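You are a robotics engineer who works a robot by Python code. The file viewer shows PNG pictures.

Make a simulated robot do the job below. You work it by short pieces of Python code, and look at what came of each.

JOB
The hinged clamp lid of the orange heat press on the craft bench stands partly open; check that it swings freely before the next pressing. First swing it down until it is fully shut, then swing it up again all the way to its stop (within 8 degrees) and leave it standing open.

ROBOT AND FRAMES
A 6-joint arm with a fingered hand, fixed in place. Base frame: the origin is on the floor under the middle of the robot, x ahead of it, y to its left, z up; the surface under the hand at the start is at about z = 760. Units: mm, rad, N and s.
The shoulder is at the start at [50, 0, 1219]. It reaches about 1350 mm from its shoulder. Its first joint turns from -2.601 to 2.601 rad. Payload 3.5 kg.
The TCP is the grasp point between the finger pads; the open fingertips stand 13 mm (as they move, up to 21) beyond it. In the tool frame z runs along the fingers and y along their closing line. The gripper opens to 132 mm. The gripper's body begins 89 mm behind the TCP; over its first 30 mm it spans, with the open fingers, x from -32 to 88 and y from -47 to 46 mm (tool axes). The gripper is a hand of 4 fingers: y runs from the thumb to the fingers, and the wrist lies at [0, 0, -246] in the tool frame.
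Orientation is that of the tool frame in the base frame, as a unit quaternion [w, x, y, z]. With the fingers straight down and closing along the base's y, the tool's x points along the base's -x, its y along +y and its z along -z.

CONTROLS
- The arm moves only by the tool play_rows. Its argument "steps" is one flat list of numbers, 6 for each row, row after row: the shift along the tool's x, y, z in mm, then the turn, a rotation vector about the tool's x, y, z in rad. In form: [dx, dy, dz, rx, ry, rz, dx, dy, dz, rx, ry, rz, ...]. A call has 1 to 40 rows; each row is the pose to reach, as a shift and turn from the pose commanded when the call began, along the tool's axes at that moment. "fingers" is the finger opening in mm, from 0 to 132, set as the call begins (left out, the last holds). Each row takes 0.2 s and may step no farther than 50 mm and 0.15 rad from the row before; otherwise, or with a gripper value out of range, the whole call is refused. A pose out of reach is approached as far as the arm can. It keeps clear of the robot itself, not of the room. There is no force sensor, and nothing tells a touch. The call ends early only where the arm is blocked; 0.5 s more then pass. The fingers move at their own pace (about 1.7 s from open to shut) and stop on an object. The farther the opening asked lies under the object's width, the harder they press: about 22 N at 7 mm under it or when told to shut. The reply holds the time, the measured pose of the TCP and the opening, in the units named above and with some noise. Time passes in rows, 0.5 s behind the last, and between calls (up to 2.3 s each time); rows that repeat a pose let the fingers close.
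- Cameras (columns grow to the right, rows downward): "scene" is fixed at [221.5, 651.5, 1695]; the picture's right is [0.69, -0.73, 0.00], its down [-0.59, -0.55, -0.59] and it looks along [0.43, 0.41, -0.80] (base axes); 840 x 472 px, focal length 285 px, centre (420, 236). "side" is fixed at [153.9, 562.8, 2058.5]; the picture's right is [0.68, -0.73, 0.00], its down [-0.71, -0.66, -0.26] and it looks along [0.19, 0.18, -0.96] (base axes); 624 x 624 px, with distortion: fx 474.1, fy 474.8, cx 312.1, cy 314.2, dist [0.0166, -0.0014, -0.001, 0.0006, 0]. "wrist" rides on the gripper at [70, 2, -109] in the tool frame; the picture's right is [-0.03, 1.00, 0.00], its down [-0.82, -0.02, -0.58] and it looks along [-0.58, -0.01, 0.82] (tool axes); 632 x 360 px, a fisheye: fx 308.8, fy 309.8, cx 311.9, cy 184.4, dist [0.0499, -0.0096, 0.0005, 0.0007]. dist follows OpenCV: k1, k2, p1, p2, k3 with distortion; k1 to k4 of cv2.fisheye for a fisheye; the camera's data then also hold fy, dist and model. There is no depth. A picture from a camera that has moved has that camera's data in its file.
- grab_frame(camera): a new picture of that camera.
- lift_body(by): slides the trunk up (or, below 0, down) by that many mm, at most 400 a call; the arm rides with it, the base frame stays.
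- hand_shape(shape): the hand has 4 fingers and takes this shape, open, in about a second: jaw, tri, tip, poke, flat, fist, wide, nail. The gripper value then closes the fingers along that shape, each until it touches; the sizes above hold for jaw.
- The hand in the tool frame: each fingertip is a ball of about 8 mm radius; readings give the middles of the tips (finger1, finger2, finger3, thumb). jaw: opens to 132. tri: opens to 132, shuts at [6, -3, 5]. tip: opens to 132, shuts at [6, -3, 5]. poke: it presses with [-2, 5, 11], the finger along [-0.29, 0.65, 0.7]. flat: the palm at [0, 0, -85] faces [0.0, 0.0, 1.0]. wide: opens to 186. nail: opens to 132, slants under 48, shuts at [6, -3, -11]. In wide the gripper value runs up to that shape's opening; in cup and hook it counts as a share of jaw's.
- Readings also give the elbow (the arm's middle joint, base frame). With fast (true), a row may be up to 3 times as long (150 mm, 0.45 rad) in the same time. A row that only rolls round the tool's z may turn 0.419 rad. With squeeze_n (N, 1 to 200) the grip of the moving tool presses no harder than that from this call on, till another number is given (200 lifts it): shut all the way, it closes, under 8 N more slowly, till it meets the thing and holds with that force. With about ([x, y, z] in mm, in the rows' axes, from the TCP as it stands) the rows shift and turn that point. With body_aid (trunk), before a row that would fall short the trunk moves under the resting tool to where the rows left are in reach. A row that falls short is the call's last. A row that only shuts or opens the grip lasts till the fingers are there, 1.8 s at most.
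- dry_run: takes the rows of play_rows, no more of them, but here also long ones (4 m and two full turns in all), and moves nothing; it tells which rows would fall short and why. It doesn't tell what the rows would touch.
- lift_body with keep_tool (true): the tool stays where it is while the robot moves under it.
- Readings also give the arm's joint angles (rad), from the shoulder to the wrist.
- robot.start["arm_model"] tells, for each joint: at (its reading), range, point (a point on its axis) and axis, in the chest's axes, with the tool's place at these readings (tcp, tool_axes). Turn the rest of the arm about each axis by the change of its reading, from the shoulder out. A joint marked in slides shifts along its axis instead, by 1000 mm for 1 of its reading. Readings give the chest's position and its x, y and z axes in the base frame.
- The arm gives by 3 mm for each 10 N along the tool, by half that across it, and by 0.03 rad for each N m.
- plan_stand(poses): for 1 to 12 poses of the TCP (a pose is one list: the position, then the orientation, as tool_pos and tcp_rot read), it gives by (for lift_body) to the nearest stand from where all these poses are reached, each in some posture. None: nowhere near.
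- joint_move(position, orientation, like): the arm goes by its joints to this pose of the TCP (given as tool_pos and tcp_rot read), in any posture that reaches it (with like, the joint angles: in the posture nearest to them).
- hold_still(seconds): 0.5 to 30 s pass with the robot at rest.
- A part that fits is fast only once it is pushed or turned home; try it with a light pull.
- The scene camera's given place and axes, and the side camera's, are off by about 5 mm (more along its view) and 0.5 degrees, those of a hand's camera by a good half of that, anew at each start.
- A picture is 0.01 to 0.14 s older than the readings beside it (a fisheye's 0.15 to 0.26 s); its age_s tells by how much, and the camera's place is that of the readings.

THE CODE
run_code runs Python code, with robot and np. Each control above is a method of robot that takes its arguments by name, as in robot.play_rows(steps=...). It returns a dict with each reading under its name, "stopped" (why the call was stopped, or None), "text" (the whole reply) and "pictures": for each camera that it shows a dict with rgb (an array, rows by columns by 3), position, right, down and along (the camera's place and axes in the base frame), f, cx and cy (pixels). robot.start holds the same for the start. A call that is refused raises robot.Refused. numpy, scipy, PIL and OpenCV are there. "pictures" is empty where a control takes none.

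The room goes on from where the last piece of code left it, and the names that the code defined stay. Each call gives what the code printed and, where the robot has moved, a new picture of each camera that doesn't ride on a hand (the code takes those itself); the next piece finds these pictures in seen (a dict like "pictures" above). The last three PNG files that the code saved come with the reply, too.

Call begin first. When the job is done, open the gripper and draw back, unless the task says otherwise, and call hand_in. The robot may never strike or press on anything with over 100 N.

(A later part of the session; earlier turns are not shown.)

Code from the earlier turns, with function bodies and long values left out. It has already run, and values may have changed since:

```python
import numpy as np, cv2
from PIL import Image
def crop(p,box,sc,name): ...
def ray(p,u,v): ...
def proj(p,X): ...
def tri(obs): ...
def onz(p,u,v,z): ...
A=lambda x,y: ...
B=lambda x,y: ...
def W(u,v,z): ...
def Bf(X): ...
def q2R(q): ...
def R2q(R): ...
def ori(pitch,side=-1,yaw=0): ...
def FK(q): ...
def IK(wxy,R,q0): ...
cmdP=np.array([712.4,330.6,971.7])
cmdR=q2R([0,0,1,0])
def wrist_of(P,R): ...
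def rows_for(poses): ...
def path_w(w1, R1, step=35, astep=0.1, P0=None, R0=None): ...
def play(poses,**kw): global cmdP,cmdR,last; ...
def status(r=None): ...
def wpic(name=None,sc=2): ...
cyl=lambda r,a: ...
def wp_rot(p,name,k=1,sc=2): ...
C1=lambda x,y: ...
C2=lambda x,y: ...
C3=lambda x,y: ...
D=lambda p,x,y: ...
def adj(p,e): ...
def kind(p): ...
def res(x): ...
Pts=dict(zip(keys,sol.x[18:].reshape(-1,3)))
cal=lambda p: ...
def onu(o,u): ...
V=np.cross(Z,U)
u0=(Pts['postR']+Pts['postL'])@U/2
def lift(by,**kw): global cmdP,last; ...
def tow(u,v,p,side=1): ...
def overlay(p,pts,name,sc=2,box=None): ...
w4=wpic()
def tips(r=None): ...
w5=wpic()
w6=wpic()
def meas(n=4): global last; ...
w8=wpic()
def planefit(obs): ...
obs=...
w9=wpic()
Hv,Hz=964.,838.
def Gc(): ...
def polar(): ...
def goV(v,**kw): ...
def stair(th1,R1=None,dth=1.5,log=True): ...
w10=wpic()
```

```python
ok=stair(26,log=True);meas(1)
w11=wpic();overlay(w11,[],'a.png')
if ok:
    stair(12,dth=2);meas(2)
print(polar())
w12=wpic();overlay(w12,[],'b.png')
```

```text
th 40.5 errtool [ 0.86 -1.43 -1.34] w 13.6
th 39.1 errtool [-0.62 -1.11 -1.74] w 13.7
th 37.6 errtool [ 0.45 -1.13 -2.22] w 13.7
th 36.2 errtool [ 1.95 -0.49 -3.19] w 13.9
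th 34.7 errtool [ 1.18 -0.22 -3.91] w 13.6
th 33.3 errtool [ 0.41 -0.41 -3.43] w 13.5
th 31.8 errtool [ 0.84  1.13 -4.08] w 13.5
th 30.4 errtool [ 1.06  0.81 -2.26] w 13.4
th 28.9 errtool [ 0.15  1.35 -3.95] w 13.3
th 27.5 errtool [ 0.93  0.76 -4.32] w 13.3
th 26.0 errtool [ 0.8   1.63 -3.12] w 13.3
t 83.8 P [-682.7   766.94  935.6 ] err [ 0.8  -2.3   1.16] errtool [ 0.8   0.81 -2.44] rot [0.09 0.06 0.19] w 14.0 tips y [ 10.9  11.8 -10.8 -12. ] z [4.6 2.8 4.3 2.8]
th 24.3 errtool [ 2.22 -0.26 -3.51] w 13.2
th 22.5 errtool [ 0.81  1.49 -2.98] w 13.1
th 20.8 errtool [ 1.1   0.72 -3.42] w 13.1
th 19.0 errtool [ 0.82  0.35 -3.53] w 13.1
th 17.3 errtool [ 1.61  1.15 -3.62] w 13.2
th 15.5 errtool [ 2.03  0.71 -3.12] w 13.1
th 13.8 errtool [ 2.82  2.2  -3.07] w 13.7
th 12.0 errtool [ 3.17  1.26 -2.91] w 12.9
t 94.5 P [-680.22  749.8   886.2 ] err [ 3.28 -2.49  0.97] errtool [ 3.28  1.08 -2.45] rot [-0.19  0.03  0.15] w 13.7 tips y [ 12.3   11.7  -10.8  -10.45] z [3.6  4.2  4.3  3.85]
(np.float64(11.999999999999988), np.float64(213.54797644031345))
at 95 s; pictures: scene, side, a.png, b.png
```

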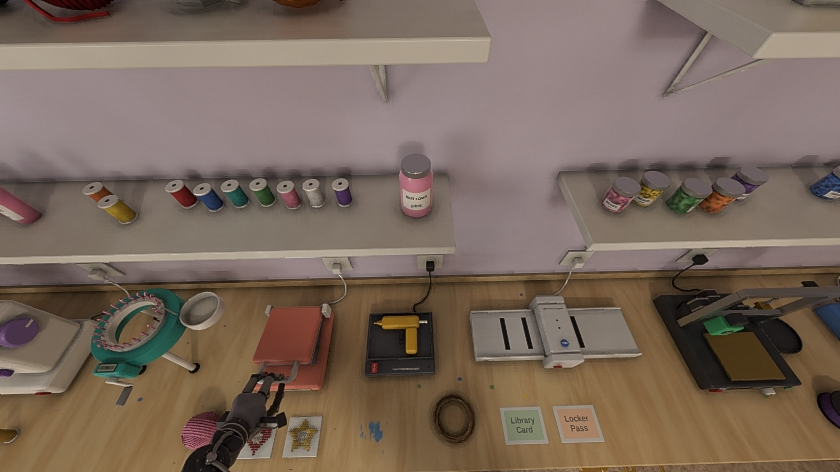

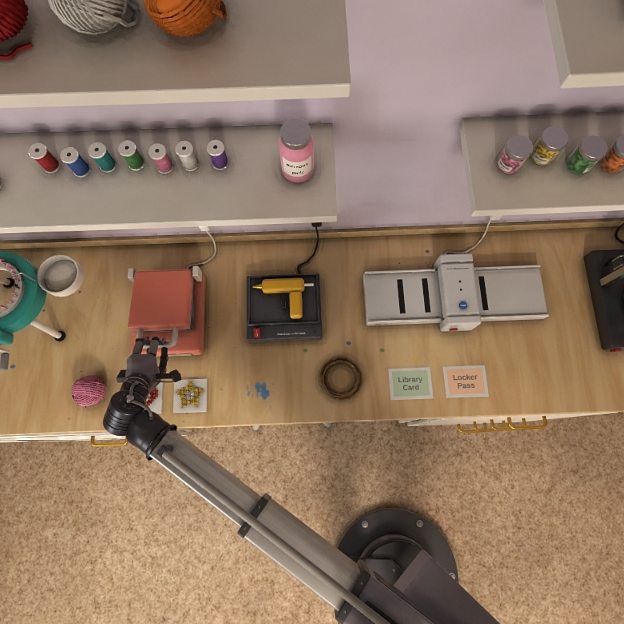

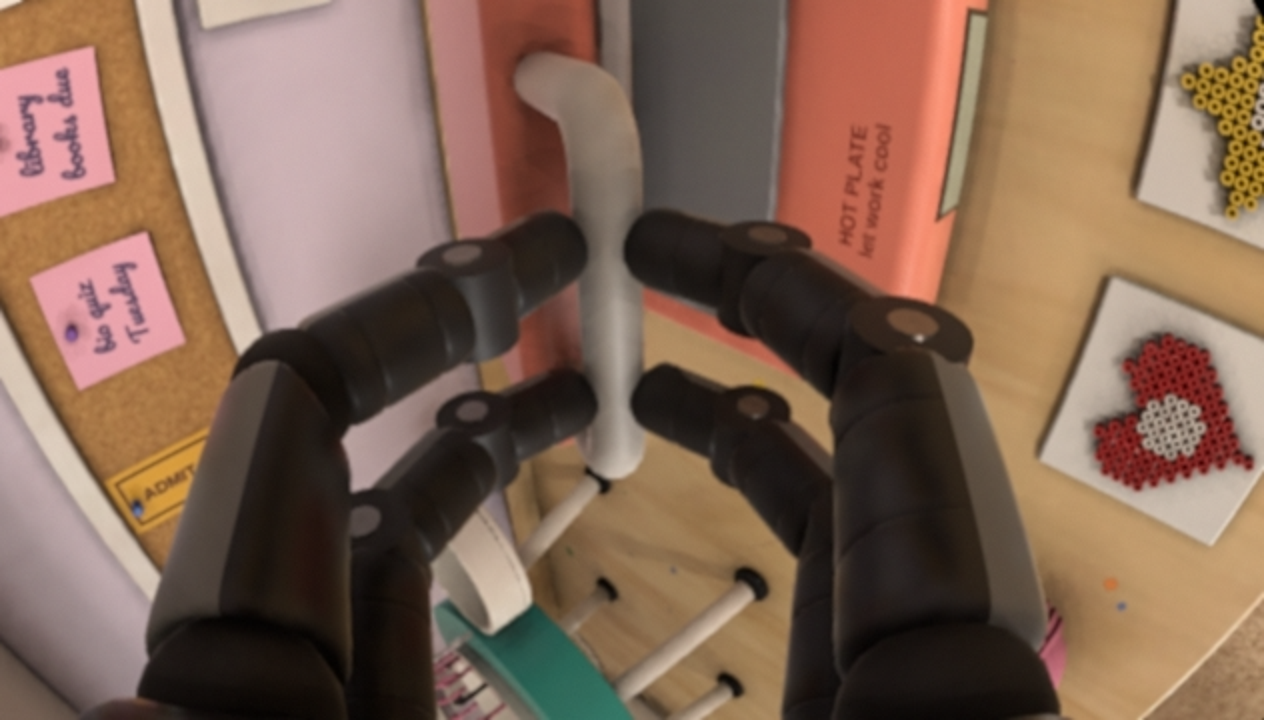

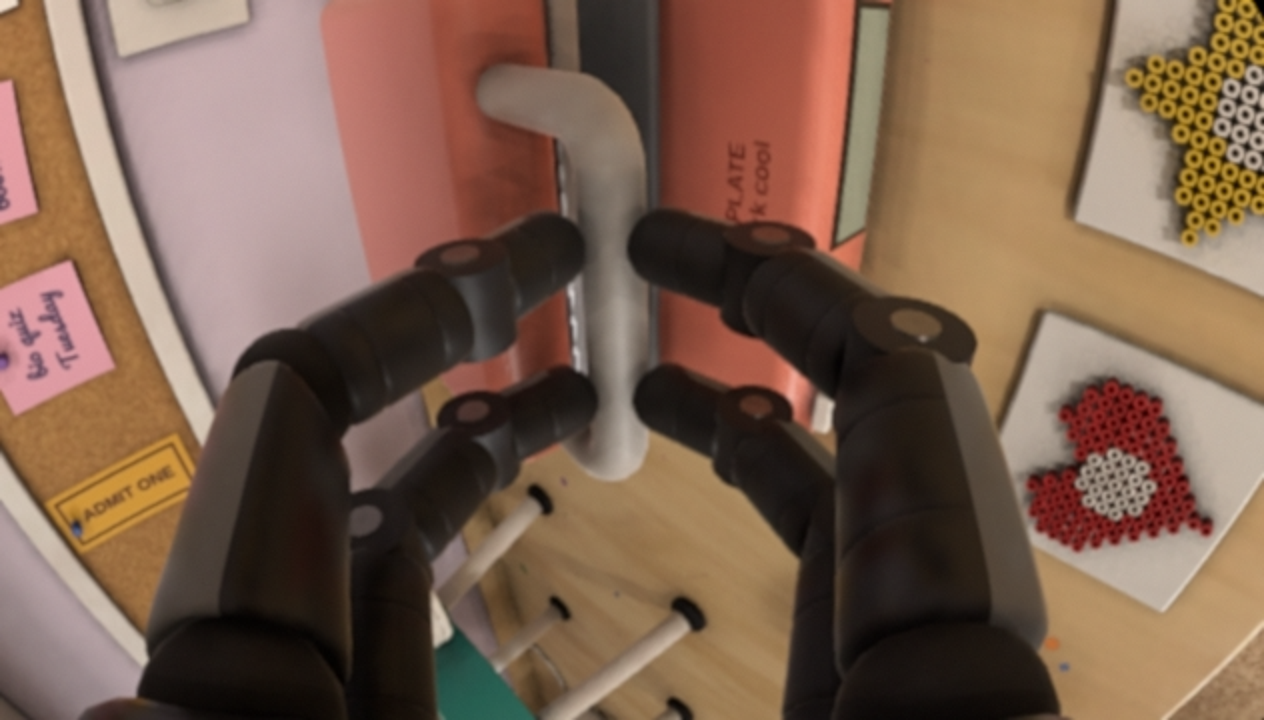

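```python
stair(4,R1=212,dth=2);meas(1)
w13=wpic('a.png')
for i in range(4):
    lift(-3);print(polar(),end=' ');meas(1)
w14=wpic('b.png')
```

```text
th 10.0 errtool [ 3.03  0.07 -3.12] w 13.2
th 8.0 errtool [ 2.97  1.78 -2.43] w 13.3
th 6.0 errtool [ 3.32  0.81 -2.18] w 13.3
th 4.0 errtool [ 3.32  1.47 -1.16] w 13.2
t 99.6 P [-680.18  747.92  855.5 ] err [ 3.32 -1.77 -0.12] errtool [ 3.32  1.33 -1.17] rot [-0.15  0.13  0.11] w 13.4 tips y [ 12.3  12.9 -10.1 -10.8] z [3.6 3.8 4.2 4.4]
(np.float64(3.190440402143044), np.float64(211.81187352317497)) t 100.8 P [-681.1   746.58  854.4 ] err [ 2.41 -3.11  1.78] errtool [ 2.41  0.94 -3.46] rot [-0.16  0.17  0.21] w 13.9 tips y [ 12.3  12.9 -10.2 -11.9] z [3.6 3.8 2.3 2.7]
(np.float64(2.3796036661998756), np.float64(211.66610387777007)) t 102.1 P [-680.25  747.14  852.4 ] err [ 3.25 -2.54  2.78] errtool [ 3.25 -0.17 -3.77] rot [0.13 0.16 0.15] w 14.2 tips y [ 12.   12.9 -10.6 -11.3] z [3.9 3.8 3.5 3.5]
(np.float64(1.567812183820802), np.float64(211.5627786171103)) t 103.2 P [-679.54  745.73  851.  ] err [ 3.96 -3.96  4.38] errtool [ 3.96 -0.3  -5.9 ] rot [0.34 0.04 0.08] w 14.8 tips y [ 10.8  10.8 -12.5 -13.1] z [3.6 2.8 4.  4.4]
(np.float64(0.7553906383815956), np.float64(211.50195994739596)) t 104.3 P [-680.95  745.02  848.1 ] err [ 2.55 -4.67  4.48] errtool [ 2.55  0.13 -6.47] rot [ 0.64 -0.3  -0.12] w 16.0 tips y [  9.2  10.6 -13.5 -14. ] z [2.9 2.6 4.3 3.5]
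at 104 s; pictures: scene, side, a.png, b.png
```

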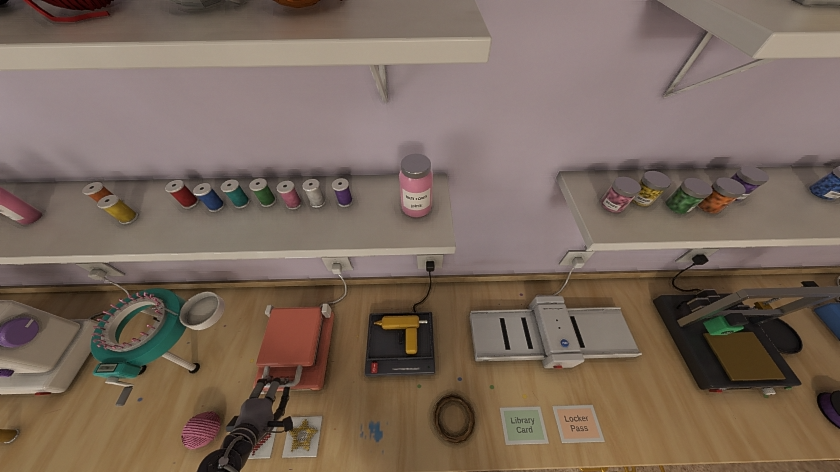

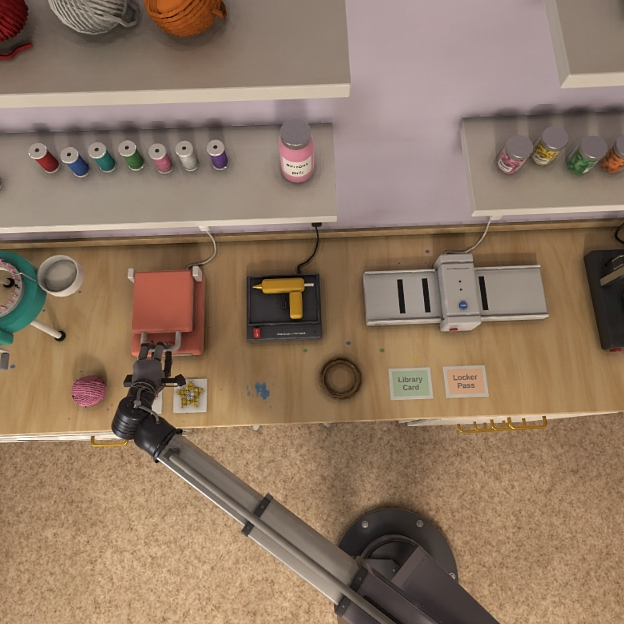

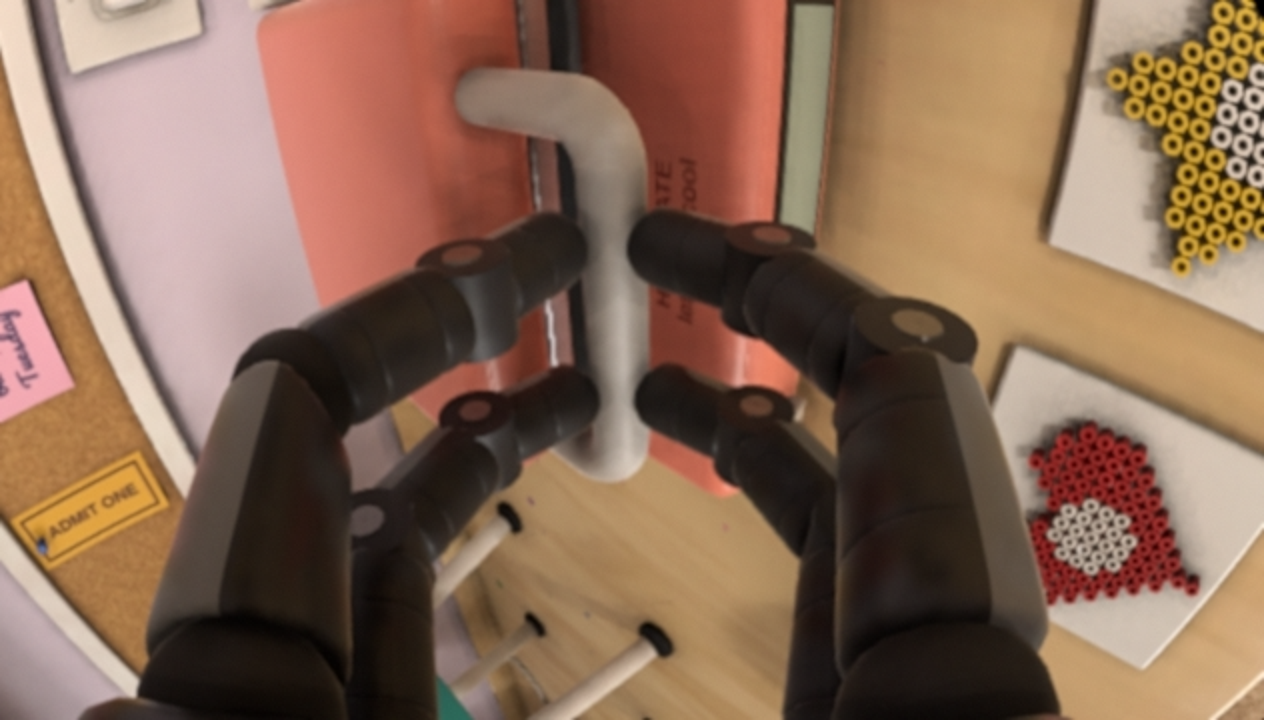

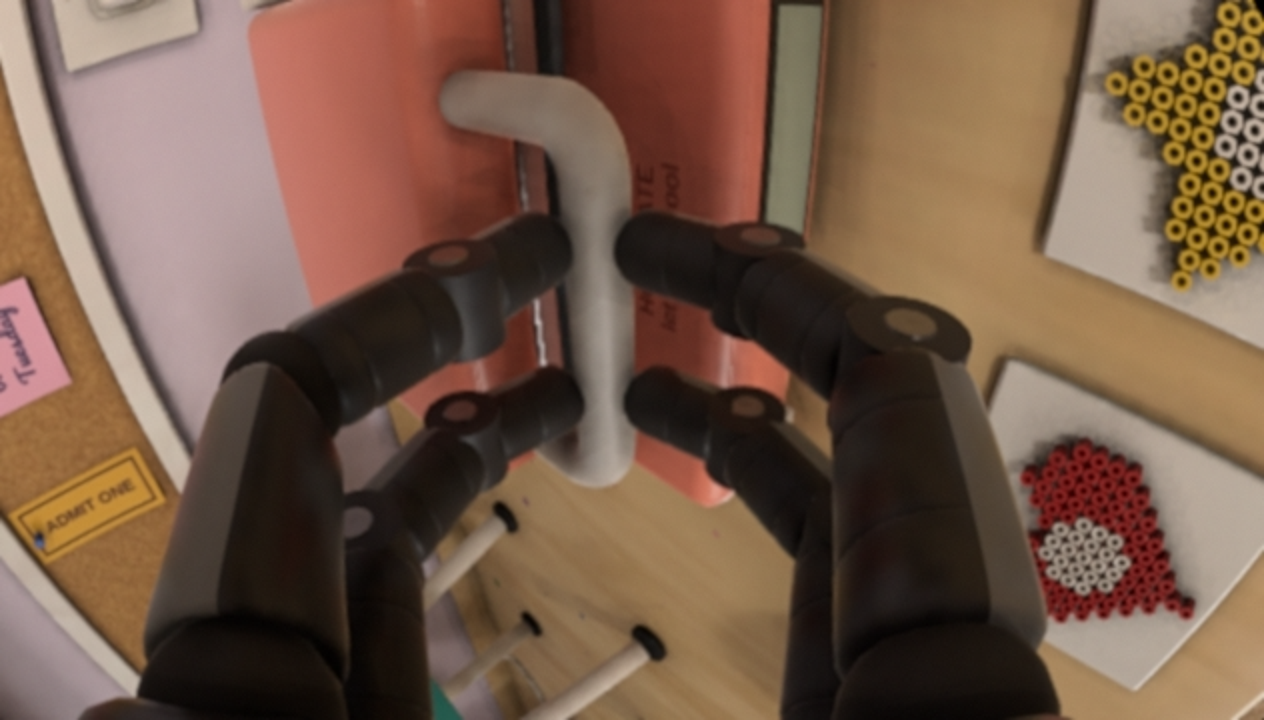

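```python
lift(6);meas(1)
play([(cmdP,cmdR)]*5,fingers=30);meas(2)
w15=wpic('a.png')
print(Bf(cmdP))
# back away along the tool axis
for i in range(2):
    goV(Gc()[0]-7);lift(7)
play(path_w(*tow(u0,690,45),step=15),fingers=30);meas(1)
w16=wpic('b.png')
```

```text
t 105.7 P [-680.74  747.07  851.5 ] err [ 2.76 -2.62  1.88] errtool [ 2.76  0.52 -3.18] rot [ 0.2  -0.02  0.11] w 15.1 tips y [ 10.8  12.1 -11.7 -11.9] z [3.6 2.7 3.5 4.2]
t 108.7 P [-679.48  750.75  850.  ] err [4.02 1.06 0.38] errtool [ 4.02 -1.02  0.48] rot [0.24 0.08 0.07] w 30.0 tips y [ 22.7  23.7 -21.4 -22.5] z [5.5 4.9 4.8 5. ]
[-683.5   749.69  849.62]
t 113.5 P [-679.12  691.43  865.1 ] err [4.38 1.43 1.48] errtool [ 4.38 -2.06 -0.04] rot [0.1  0.1  0.01] w 30.0 tips y [ 22.7  23.7 -21.4 -22.5] z [5.5 4.9 4.8 5. ]
at 114 s; pictures: scene, side, a.png, b.png
```

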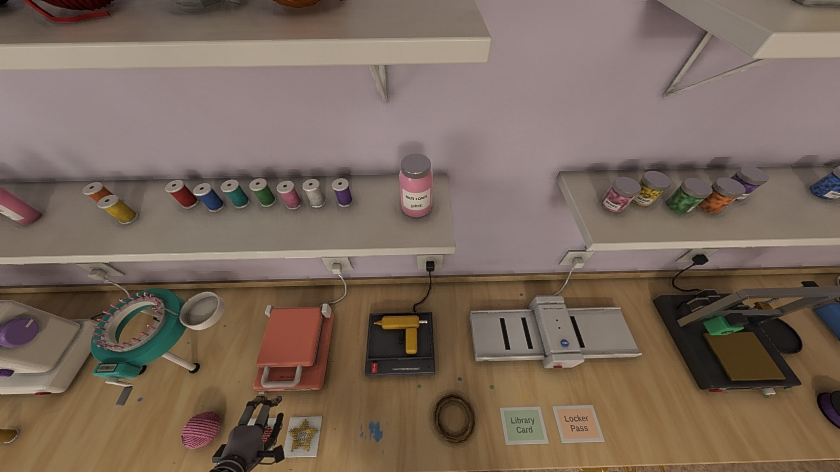

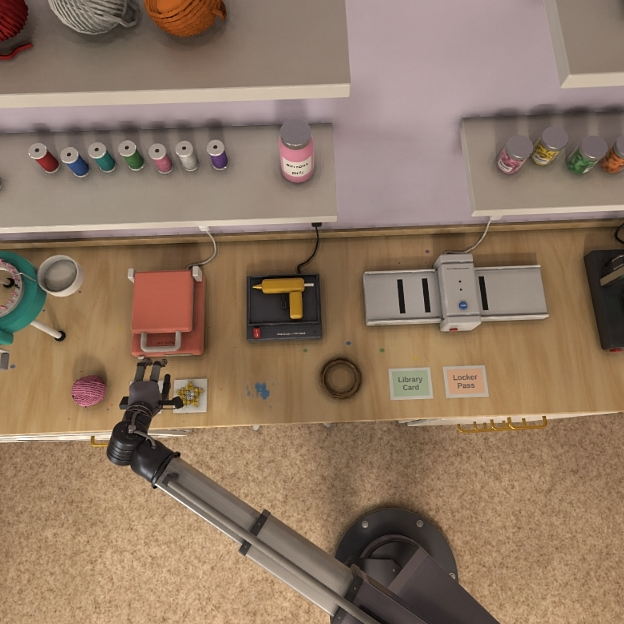

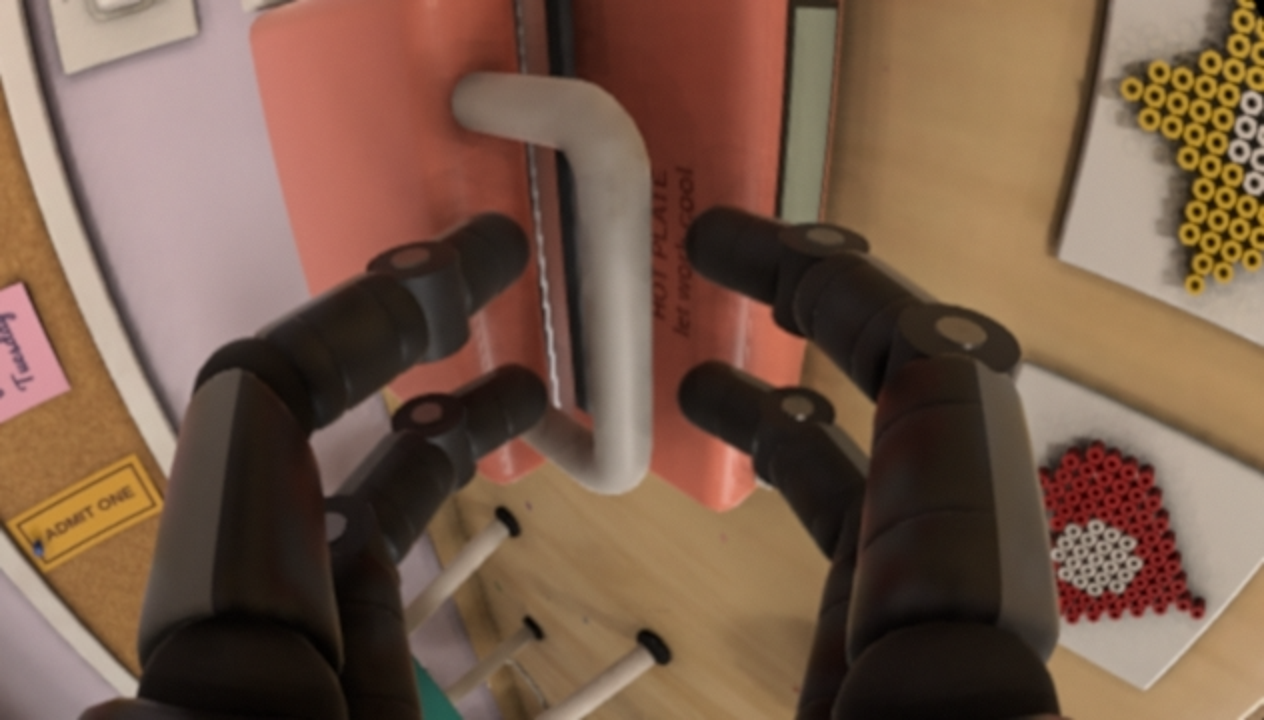

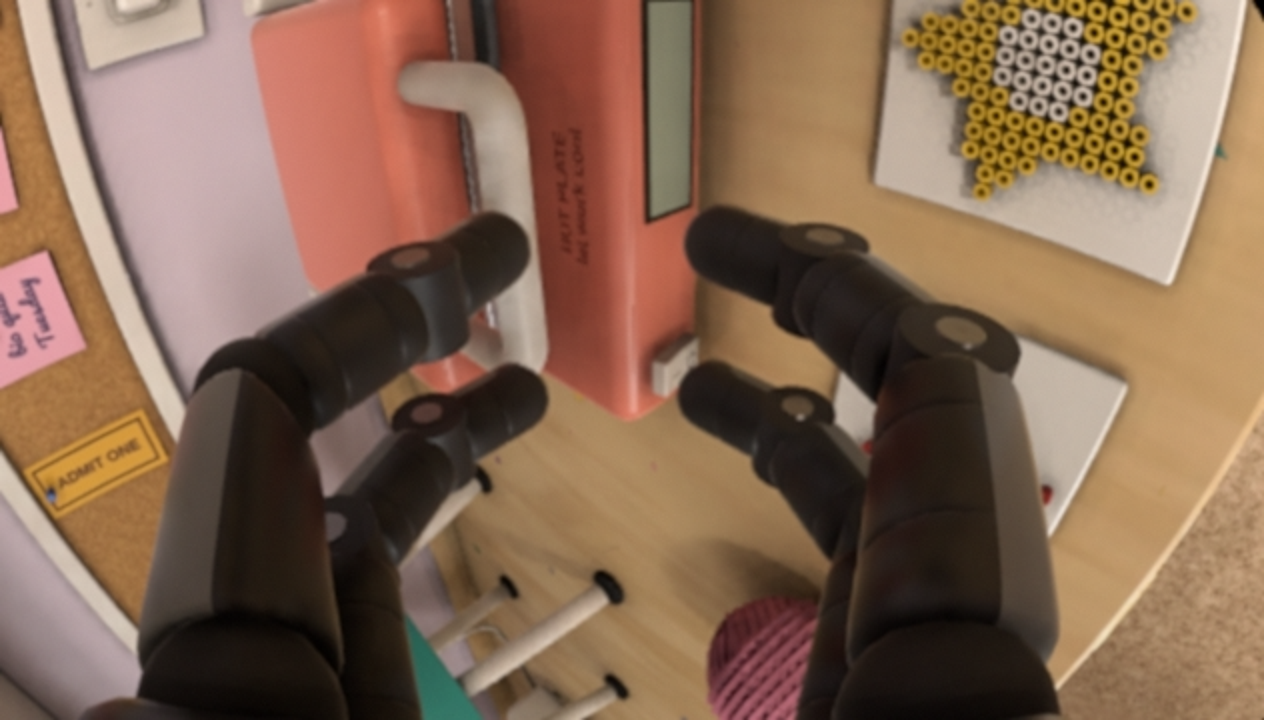

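```python
play(path_w(*tow(-600,700,15),step=25))
lift(875-cmdP[2]);meas(1)
w17=wpic('a.png')
im=Image.fromarray(np.rot90(w17['rgb'],-1).copy());im=im.crop((100,200,360,420));im.resize((im.width*5,im.height*5),Image.BICUBIC).save('b.png')
```

```text
t 118.1 P [-597.34  703.16  877.3 ] err [2.66 3.16 2.3 ] errtool [ 2.66 -3.04  2.45] rot [-0.11 -0.11  0.13] w 30.0 tips y [ 22.7  23.7 -21.4 -22.5] z [5.5 4.9 4.8 5. ]
at 118 s; pictures: scene, side, a.png, b.png
```

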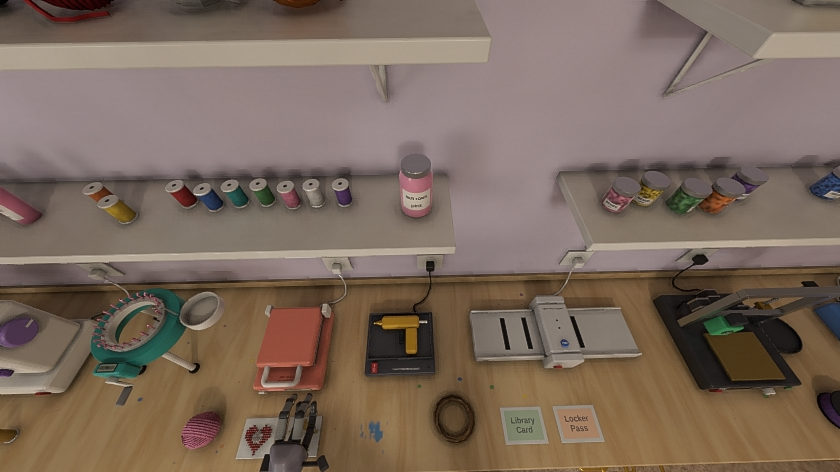

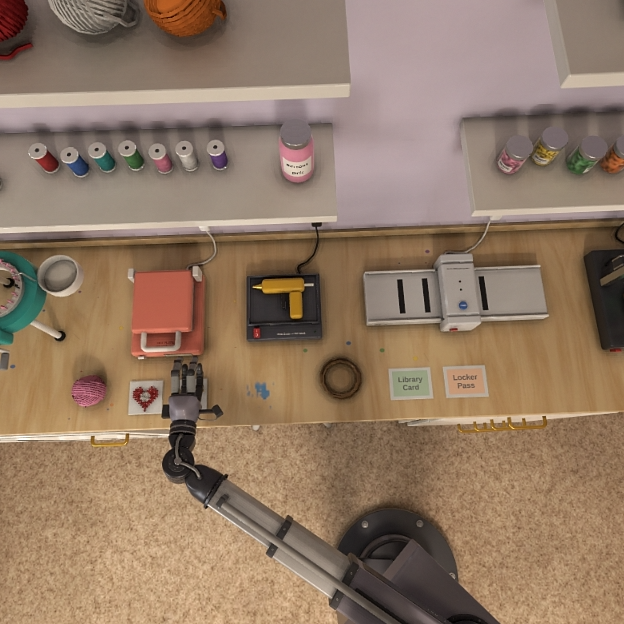

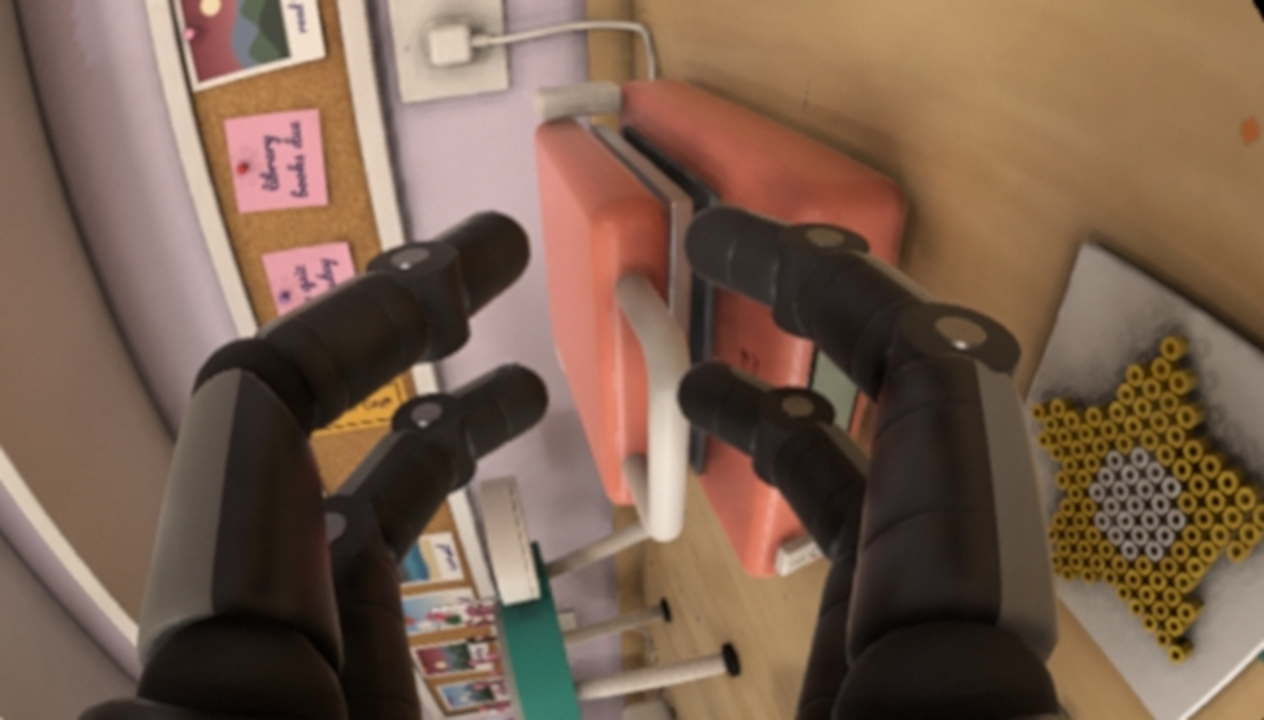

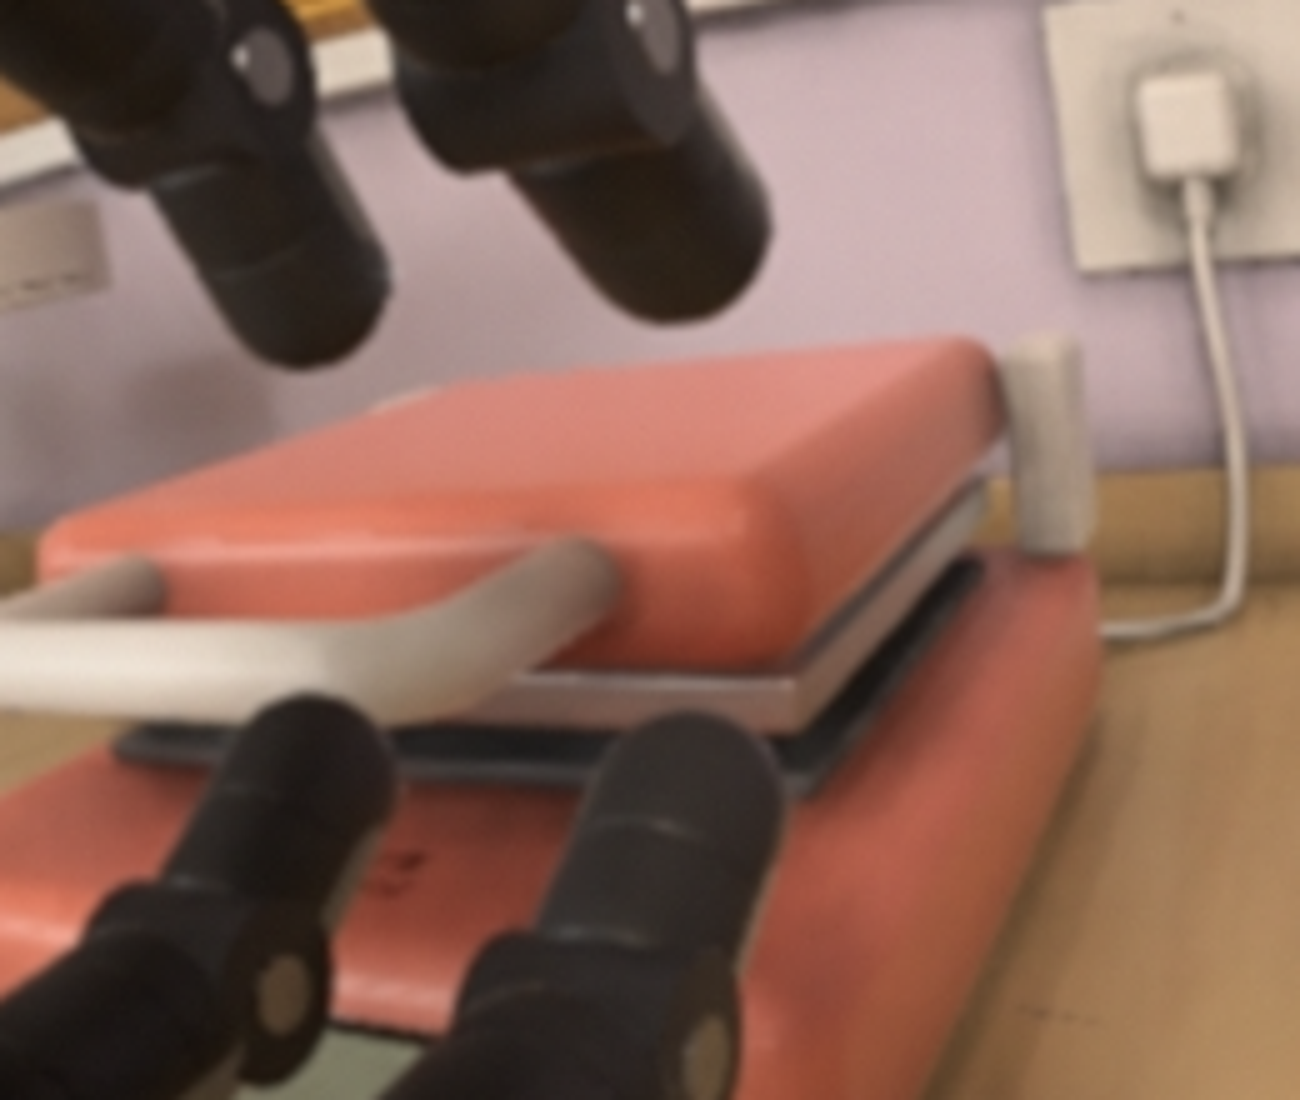

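```python
def C17(x,y):
    X=100+x/5-0.5;Y=200+y/5-0.5   # rotated picture -> original
    return (w17,Y,359-X)
for nm,xy in [('plate top front',(792,682)),('plate top back',(987,478)),('plate low front',(797,735)),('plate low back',(987,517)),('pad front',(815,775)),('pad back',(985,557))]:
    print(nm,onu(C17(*xy),-608.7))
print(planefit([D(w15,613,250),D(w15,616,330),D(w15,620,420),D(w16,503,160),D(w16,520,320),D(w17,668,400),D(w17,667,490)]))
```

```text
plate top front [-608.7   804.14  824.91]
plate top back [-608.7   944.46  825.29]
plate low front [-608.7   803.84  816.58]
plate low back [-608.7   940.63  817.06]
pad front [-608.7   809.82  807.66]
pad back [-608.7   934.99  809.17]
(array([751.84, 843.65]), array([ 0.16,  0.24,  0.21, -0.91, -0.1 ,  0.34,  0.09]))
at 118 s; pictures: none, as the robot has not moved
```

```python
lift(1025-wrist_of(cmdP,cmdR)[2])
play(path_w(*tow(u0,700,40),step=25))
errs=[]
for dv in (2,2,2,2,2):
    r=goV(Gc()[0]+dv);errs.append(np.array(r['tool_pos'])-cmdP)
print(np.array([Bf(e) for e in errs]));cmdP=cmdP+np.mean(errs,0)
bar=np.array([751.8,843.7]);Hv,Hz=963.,840.
zt=Bf(cmdR.apply([0,0,1]))[1:]
tgt=bar-3*zt
play(path_w(*tow(u0,tgt[0]-21,40),step=15));lift(tgt[1]+17.6-cmdP[2])
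for i in range(3):
    goV(Gc()[0]+7);lift(-17.6/3)
meas(2);print(polar())
w18=wpic('a.png')
```

```text
[[ 4.84  2.37  0.63]
 [ 4.13  1.78  0.63]
 [ 3.56  2.04  0.73]
 [ 4.54  3.3  -0.27]
 [ 4.54  1.86  0.63]]
t 130.3 P [-683.44  749.47  845.9 ] err [ 0.06 -0.03  0.27] errtool [ 0.06 -0.19 -0.2 ] rot [-0.06  0.04  0.11] w 30.0 tips y [ 22.7  23.7 -21.4 -22.5] z [5.5 4.9 4.8 5. ]
(np.float64(0.8323421202733104), np.float64(210.4561621785278))
at 130 s; pictures: scene, side, a.png
```

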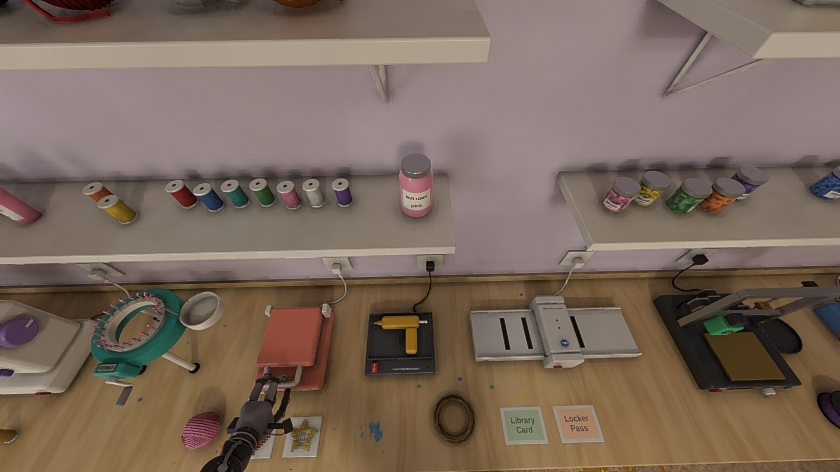

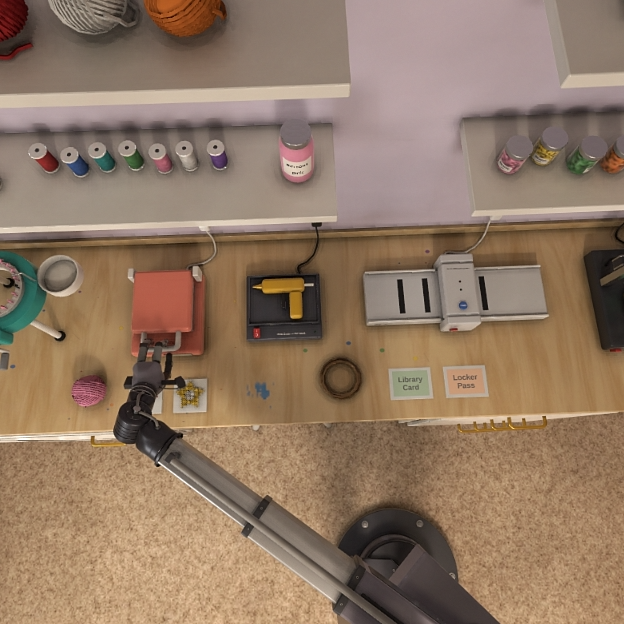

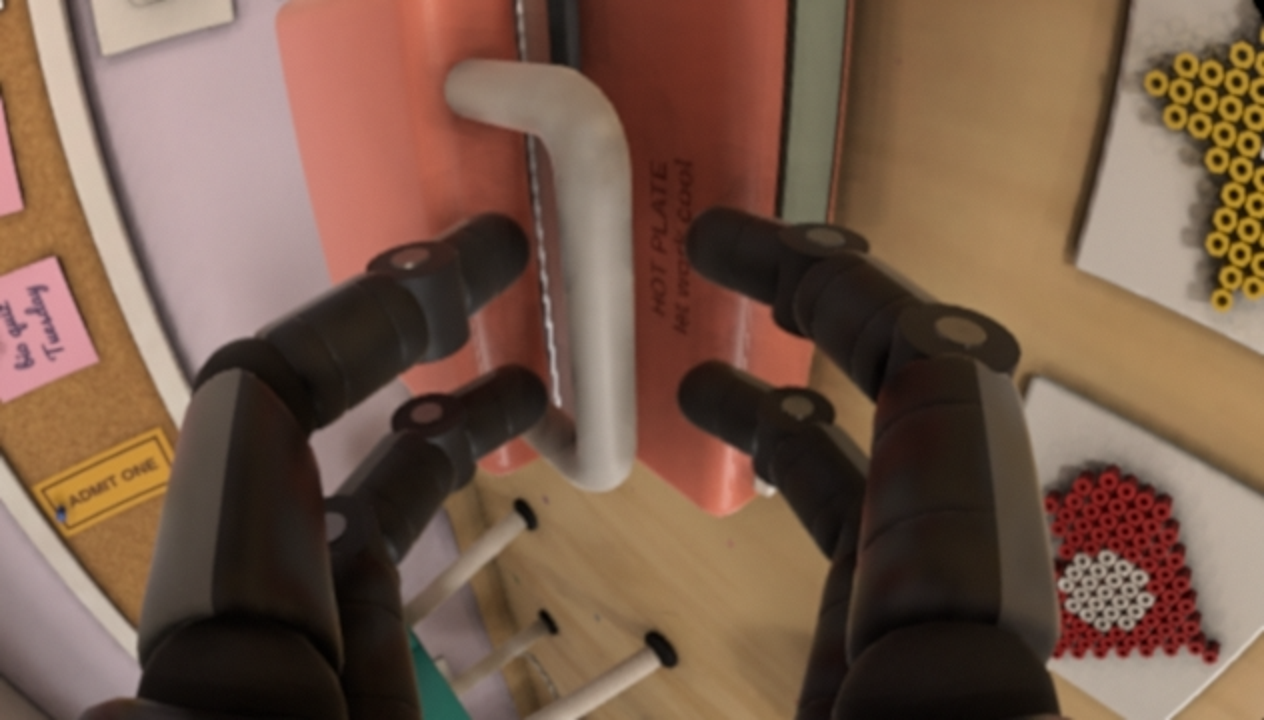

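```python
goV(Gc()[0]+1.3);lift(1.5)
play([(cmdP,cmdR)]*6,fingers=8,squeeze_n=18);meas(2);print(polar())
w19=wpic('a.png')
stair(20,dth=2);meas(1)
w20=wpic('b.png')
```

```text
t 134.7 P [-682.1   750.96  847.3 ] err [1.4  0.16 0.17] errtool [ 1.4  -0.23  0.01] rot [-0.19 -0.02  0.14] w 14.9 tips y [ 12.3  12.1 -12.1 -12. ] z [4.  2.7 2.7 4.2]
(np.float64(1.2483277468903906), np.float64(209.18360249225526))
th 3.1 errtool [ 1.05 -0.14 -0.51] w 14.9
th 5.0 errtool [-0.37 -1.24 -0.08] w 15.0
th 6.9 errtool [0.2  0.3  0.43] w 15.0
th 8.7 errtool [0.06 1.02 1.26] w 14.9
th 10.6 errtool [0.69 0.87 0.42] w 14.9
th 12.5 errtool [-0.37  0.65  0.53] w 15.0
th 14.4 errtool [-0.23  0.45  0.09] w 15.0
th 16.2 errtool [0.04 1.99 1.38] w 15.0
th 18.1 errtool [0.32 1.15 1.5 ] w 14.8
th 20.0 errtool [0.67 1.18 1.42] w 14.9
t 146.0 P [-682.83  762.84  912.5 ] err [ 0.67 -0.53 -1.62] errtool [0.67 1.58 0.63] rot [-0.19 -0.02  0.14] w 14.8 tips y [ 11.2  12.1 -12.1 -13.6] z [3.9 2.7 4.  3.7]
at 146 s; pictures: scene, side, a.png, b.png
```

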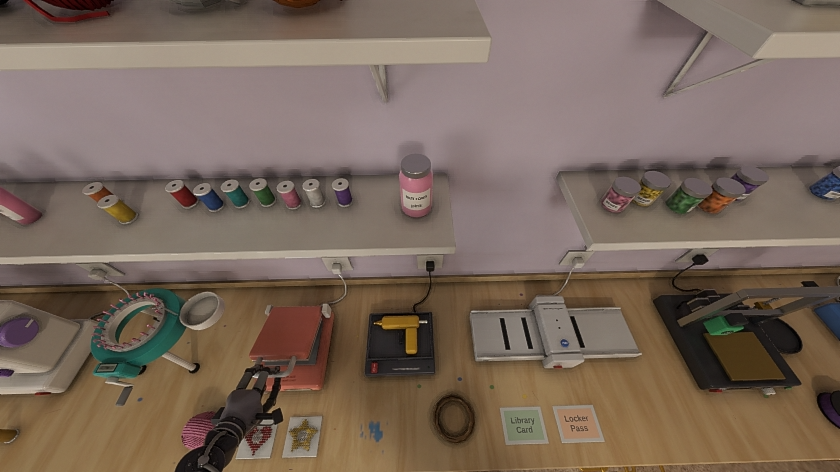

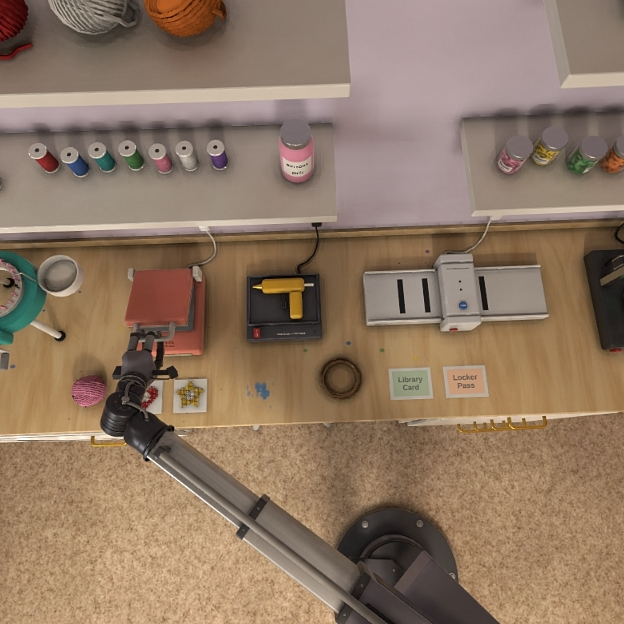

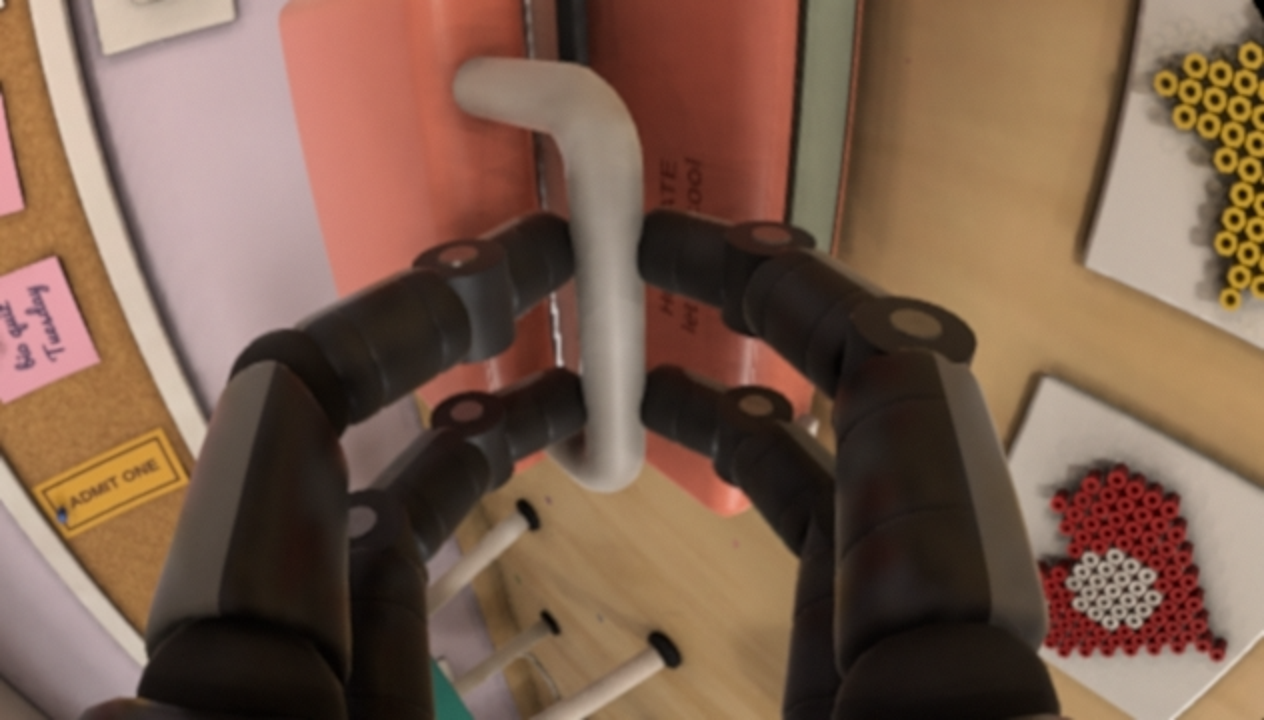

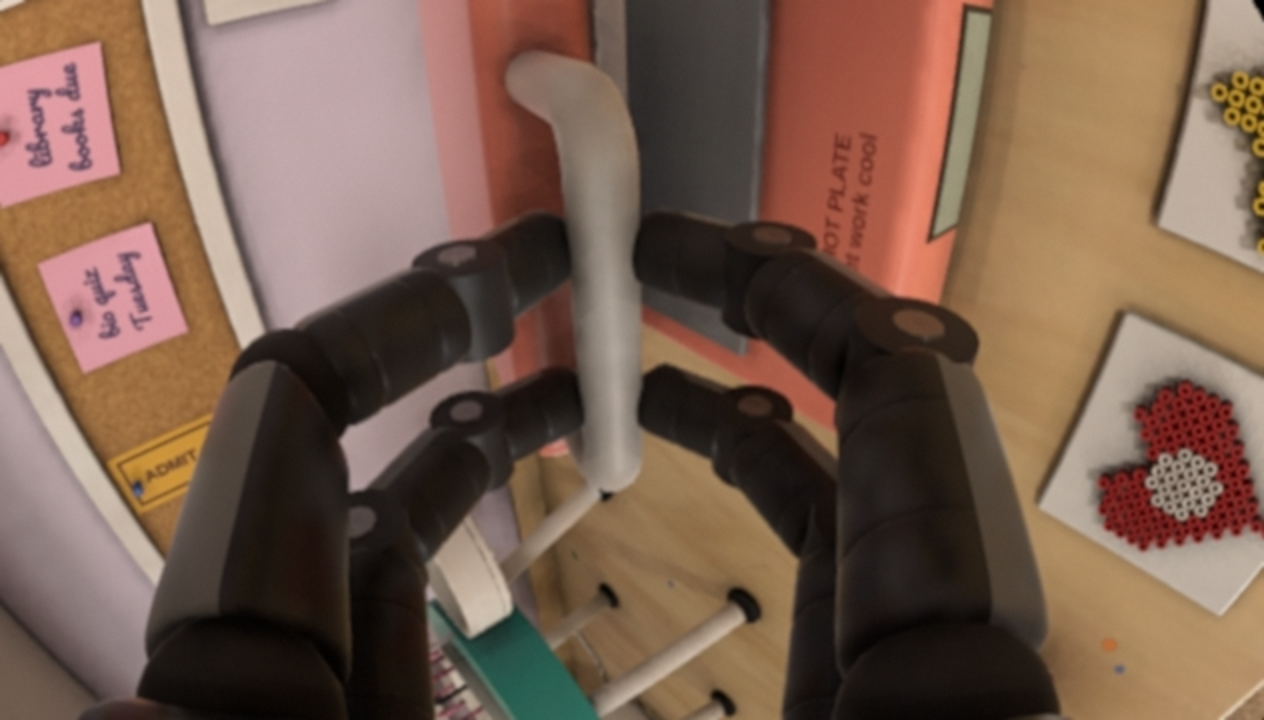

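```python
ok=stair(40,dth=1.5);meas(1)
w21=wpic('a.png')
if ok: stair(60,dth=1.5);meas(1)
w22=wpic('b.png')
```

```text
th 21.4 errtool [1.51 0.82 0.1 ] w 14.9
th 22.9 errtool [0.73 0.81 0.47] w 14.5
th 24.3 errtool [-0.12  0.84  0.25] w 15.2
th 25.7 errtool [1.15 1.78 0.27] w 15.2
th 27.1 errtool [ 0.51  1.18 -1.25] w 16.1
th 28.6 errtool [ 0.71  1.41 -0.57] w 15.5
th 30.0 errtool [-0.07  2.09  0.72] w 15.6
th 31.4 errtool [ 0.42  0.09 -2.06] w 15.5
th 32.9 errtool [ 0.7   1.82 -1.76] w 15.3
th 34.3 errtool [ 0.12  0.87 -0.71] w 15.4
th 35.7 errtool [ 1.81  0.69 -3.03] w 15.5
th 37.1 errtool [ 0.18  0.84 -0.88] w 15.6
th 38.6 errtool [ 0.74  1.1  -2.56] w 15.7
th 40.0 errtool [ 1.36 -0.05 -1.76] w 15.9
t 163.0 P [-682.14  797.13  978.5 ] err [ 1.36 -2.56  1.47] errtool [ 1.36  0.52 -2.9 ] rot [-0.08 -0.1   0.06] w 16.0 tips y [ 11.   11.9 -11.  -12.3] z [3.  2.5 3.  2.6]
th 41.4 errtool [ 1.21 -0.06 -1.35] w 15.6
th 42.9 errtool [-0.07  0.53 -1.49] w 15.6
th 44.3 errtool [ 0.28  0.89 -1.48] w 15.6
th 45.7 errtool [ 1.26  1.68 -1.5 ] w 15.8
th 47.1 errtool [ 0.33  0.36 -1.49] w 16.0
th 48.6 errtool [ 0.18  2.78 -2.98] w 16.0
th 50.0 errtool [ 0.52  0.17 -2.98] w 16.0
th 51.4 errtool [-0.4   2.31 -3.35] w 16.5
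th 52.9 errtool [ 0.86  1.33 -4.51] w 16.2
th 54.3 errtool [ 1.13 -1.1  -3.48] w 15.6
th 55.7 errtool [ 1.12 -0.3  -2.43] w 16.1
th 57.1 errtool [ 1.39 -0.06 -3.05] w 16.3
th 58.6 errtool [ 0.88 -0.84 -2.32] w 16.3
th 60.0 errtool [ 1.51 -0.31 -2.23] w 16.3
t 180.7 P [-682.07  852.64 1026.3 ] err [ 1.44 -2.7   2.57] errtool [ 1.44 -0.23 -3.72] rot [ 0.16 -0.16  0.14] w 16.2 tips y [ 11.2  11.  -11.2 -12.1] z [2.2 3.3 1.9 2.7]
at 181 s; pictures: scene, side, a.png, b.png
```

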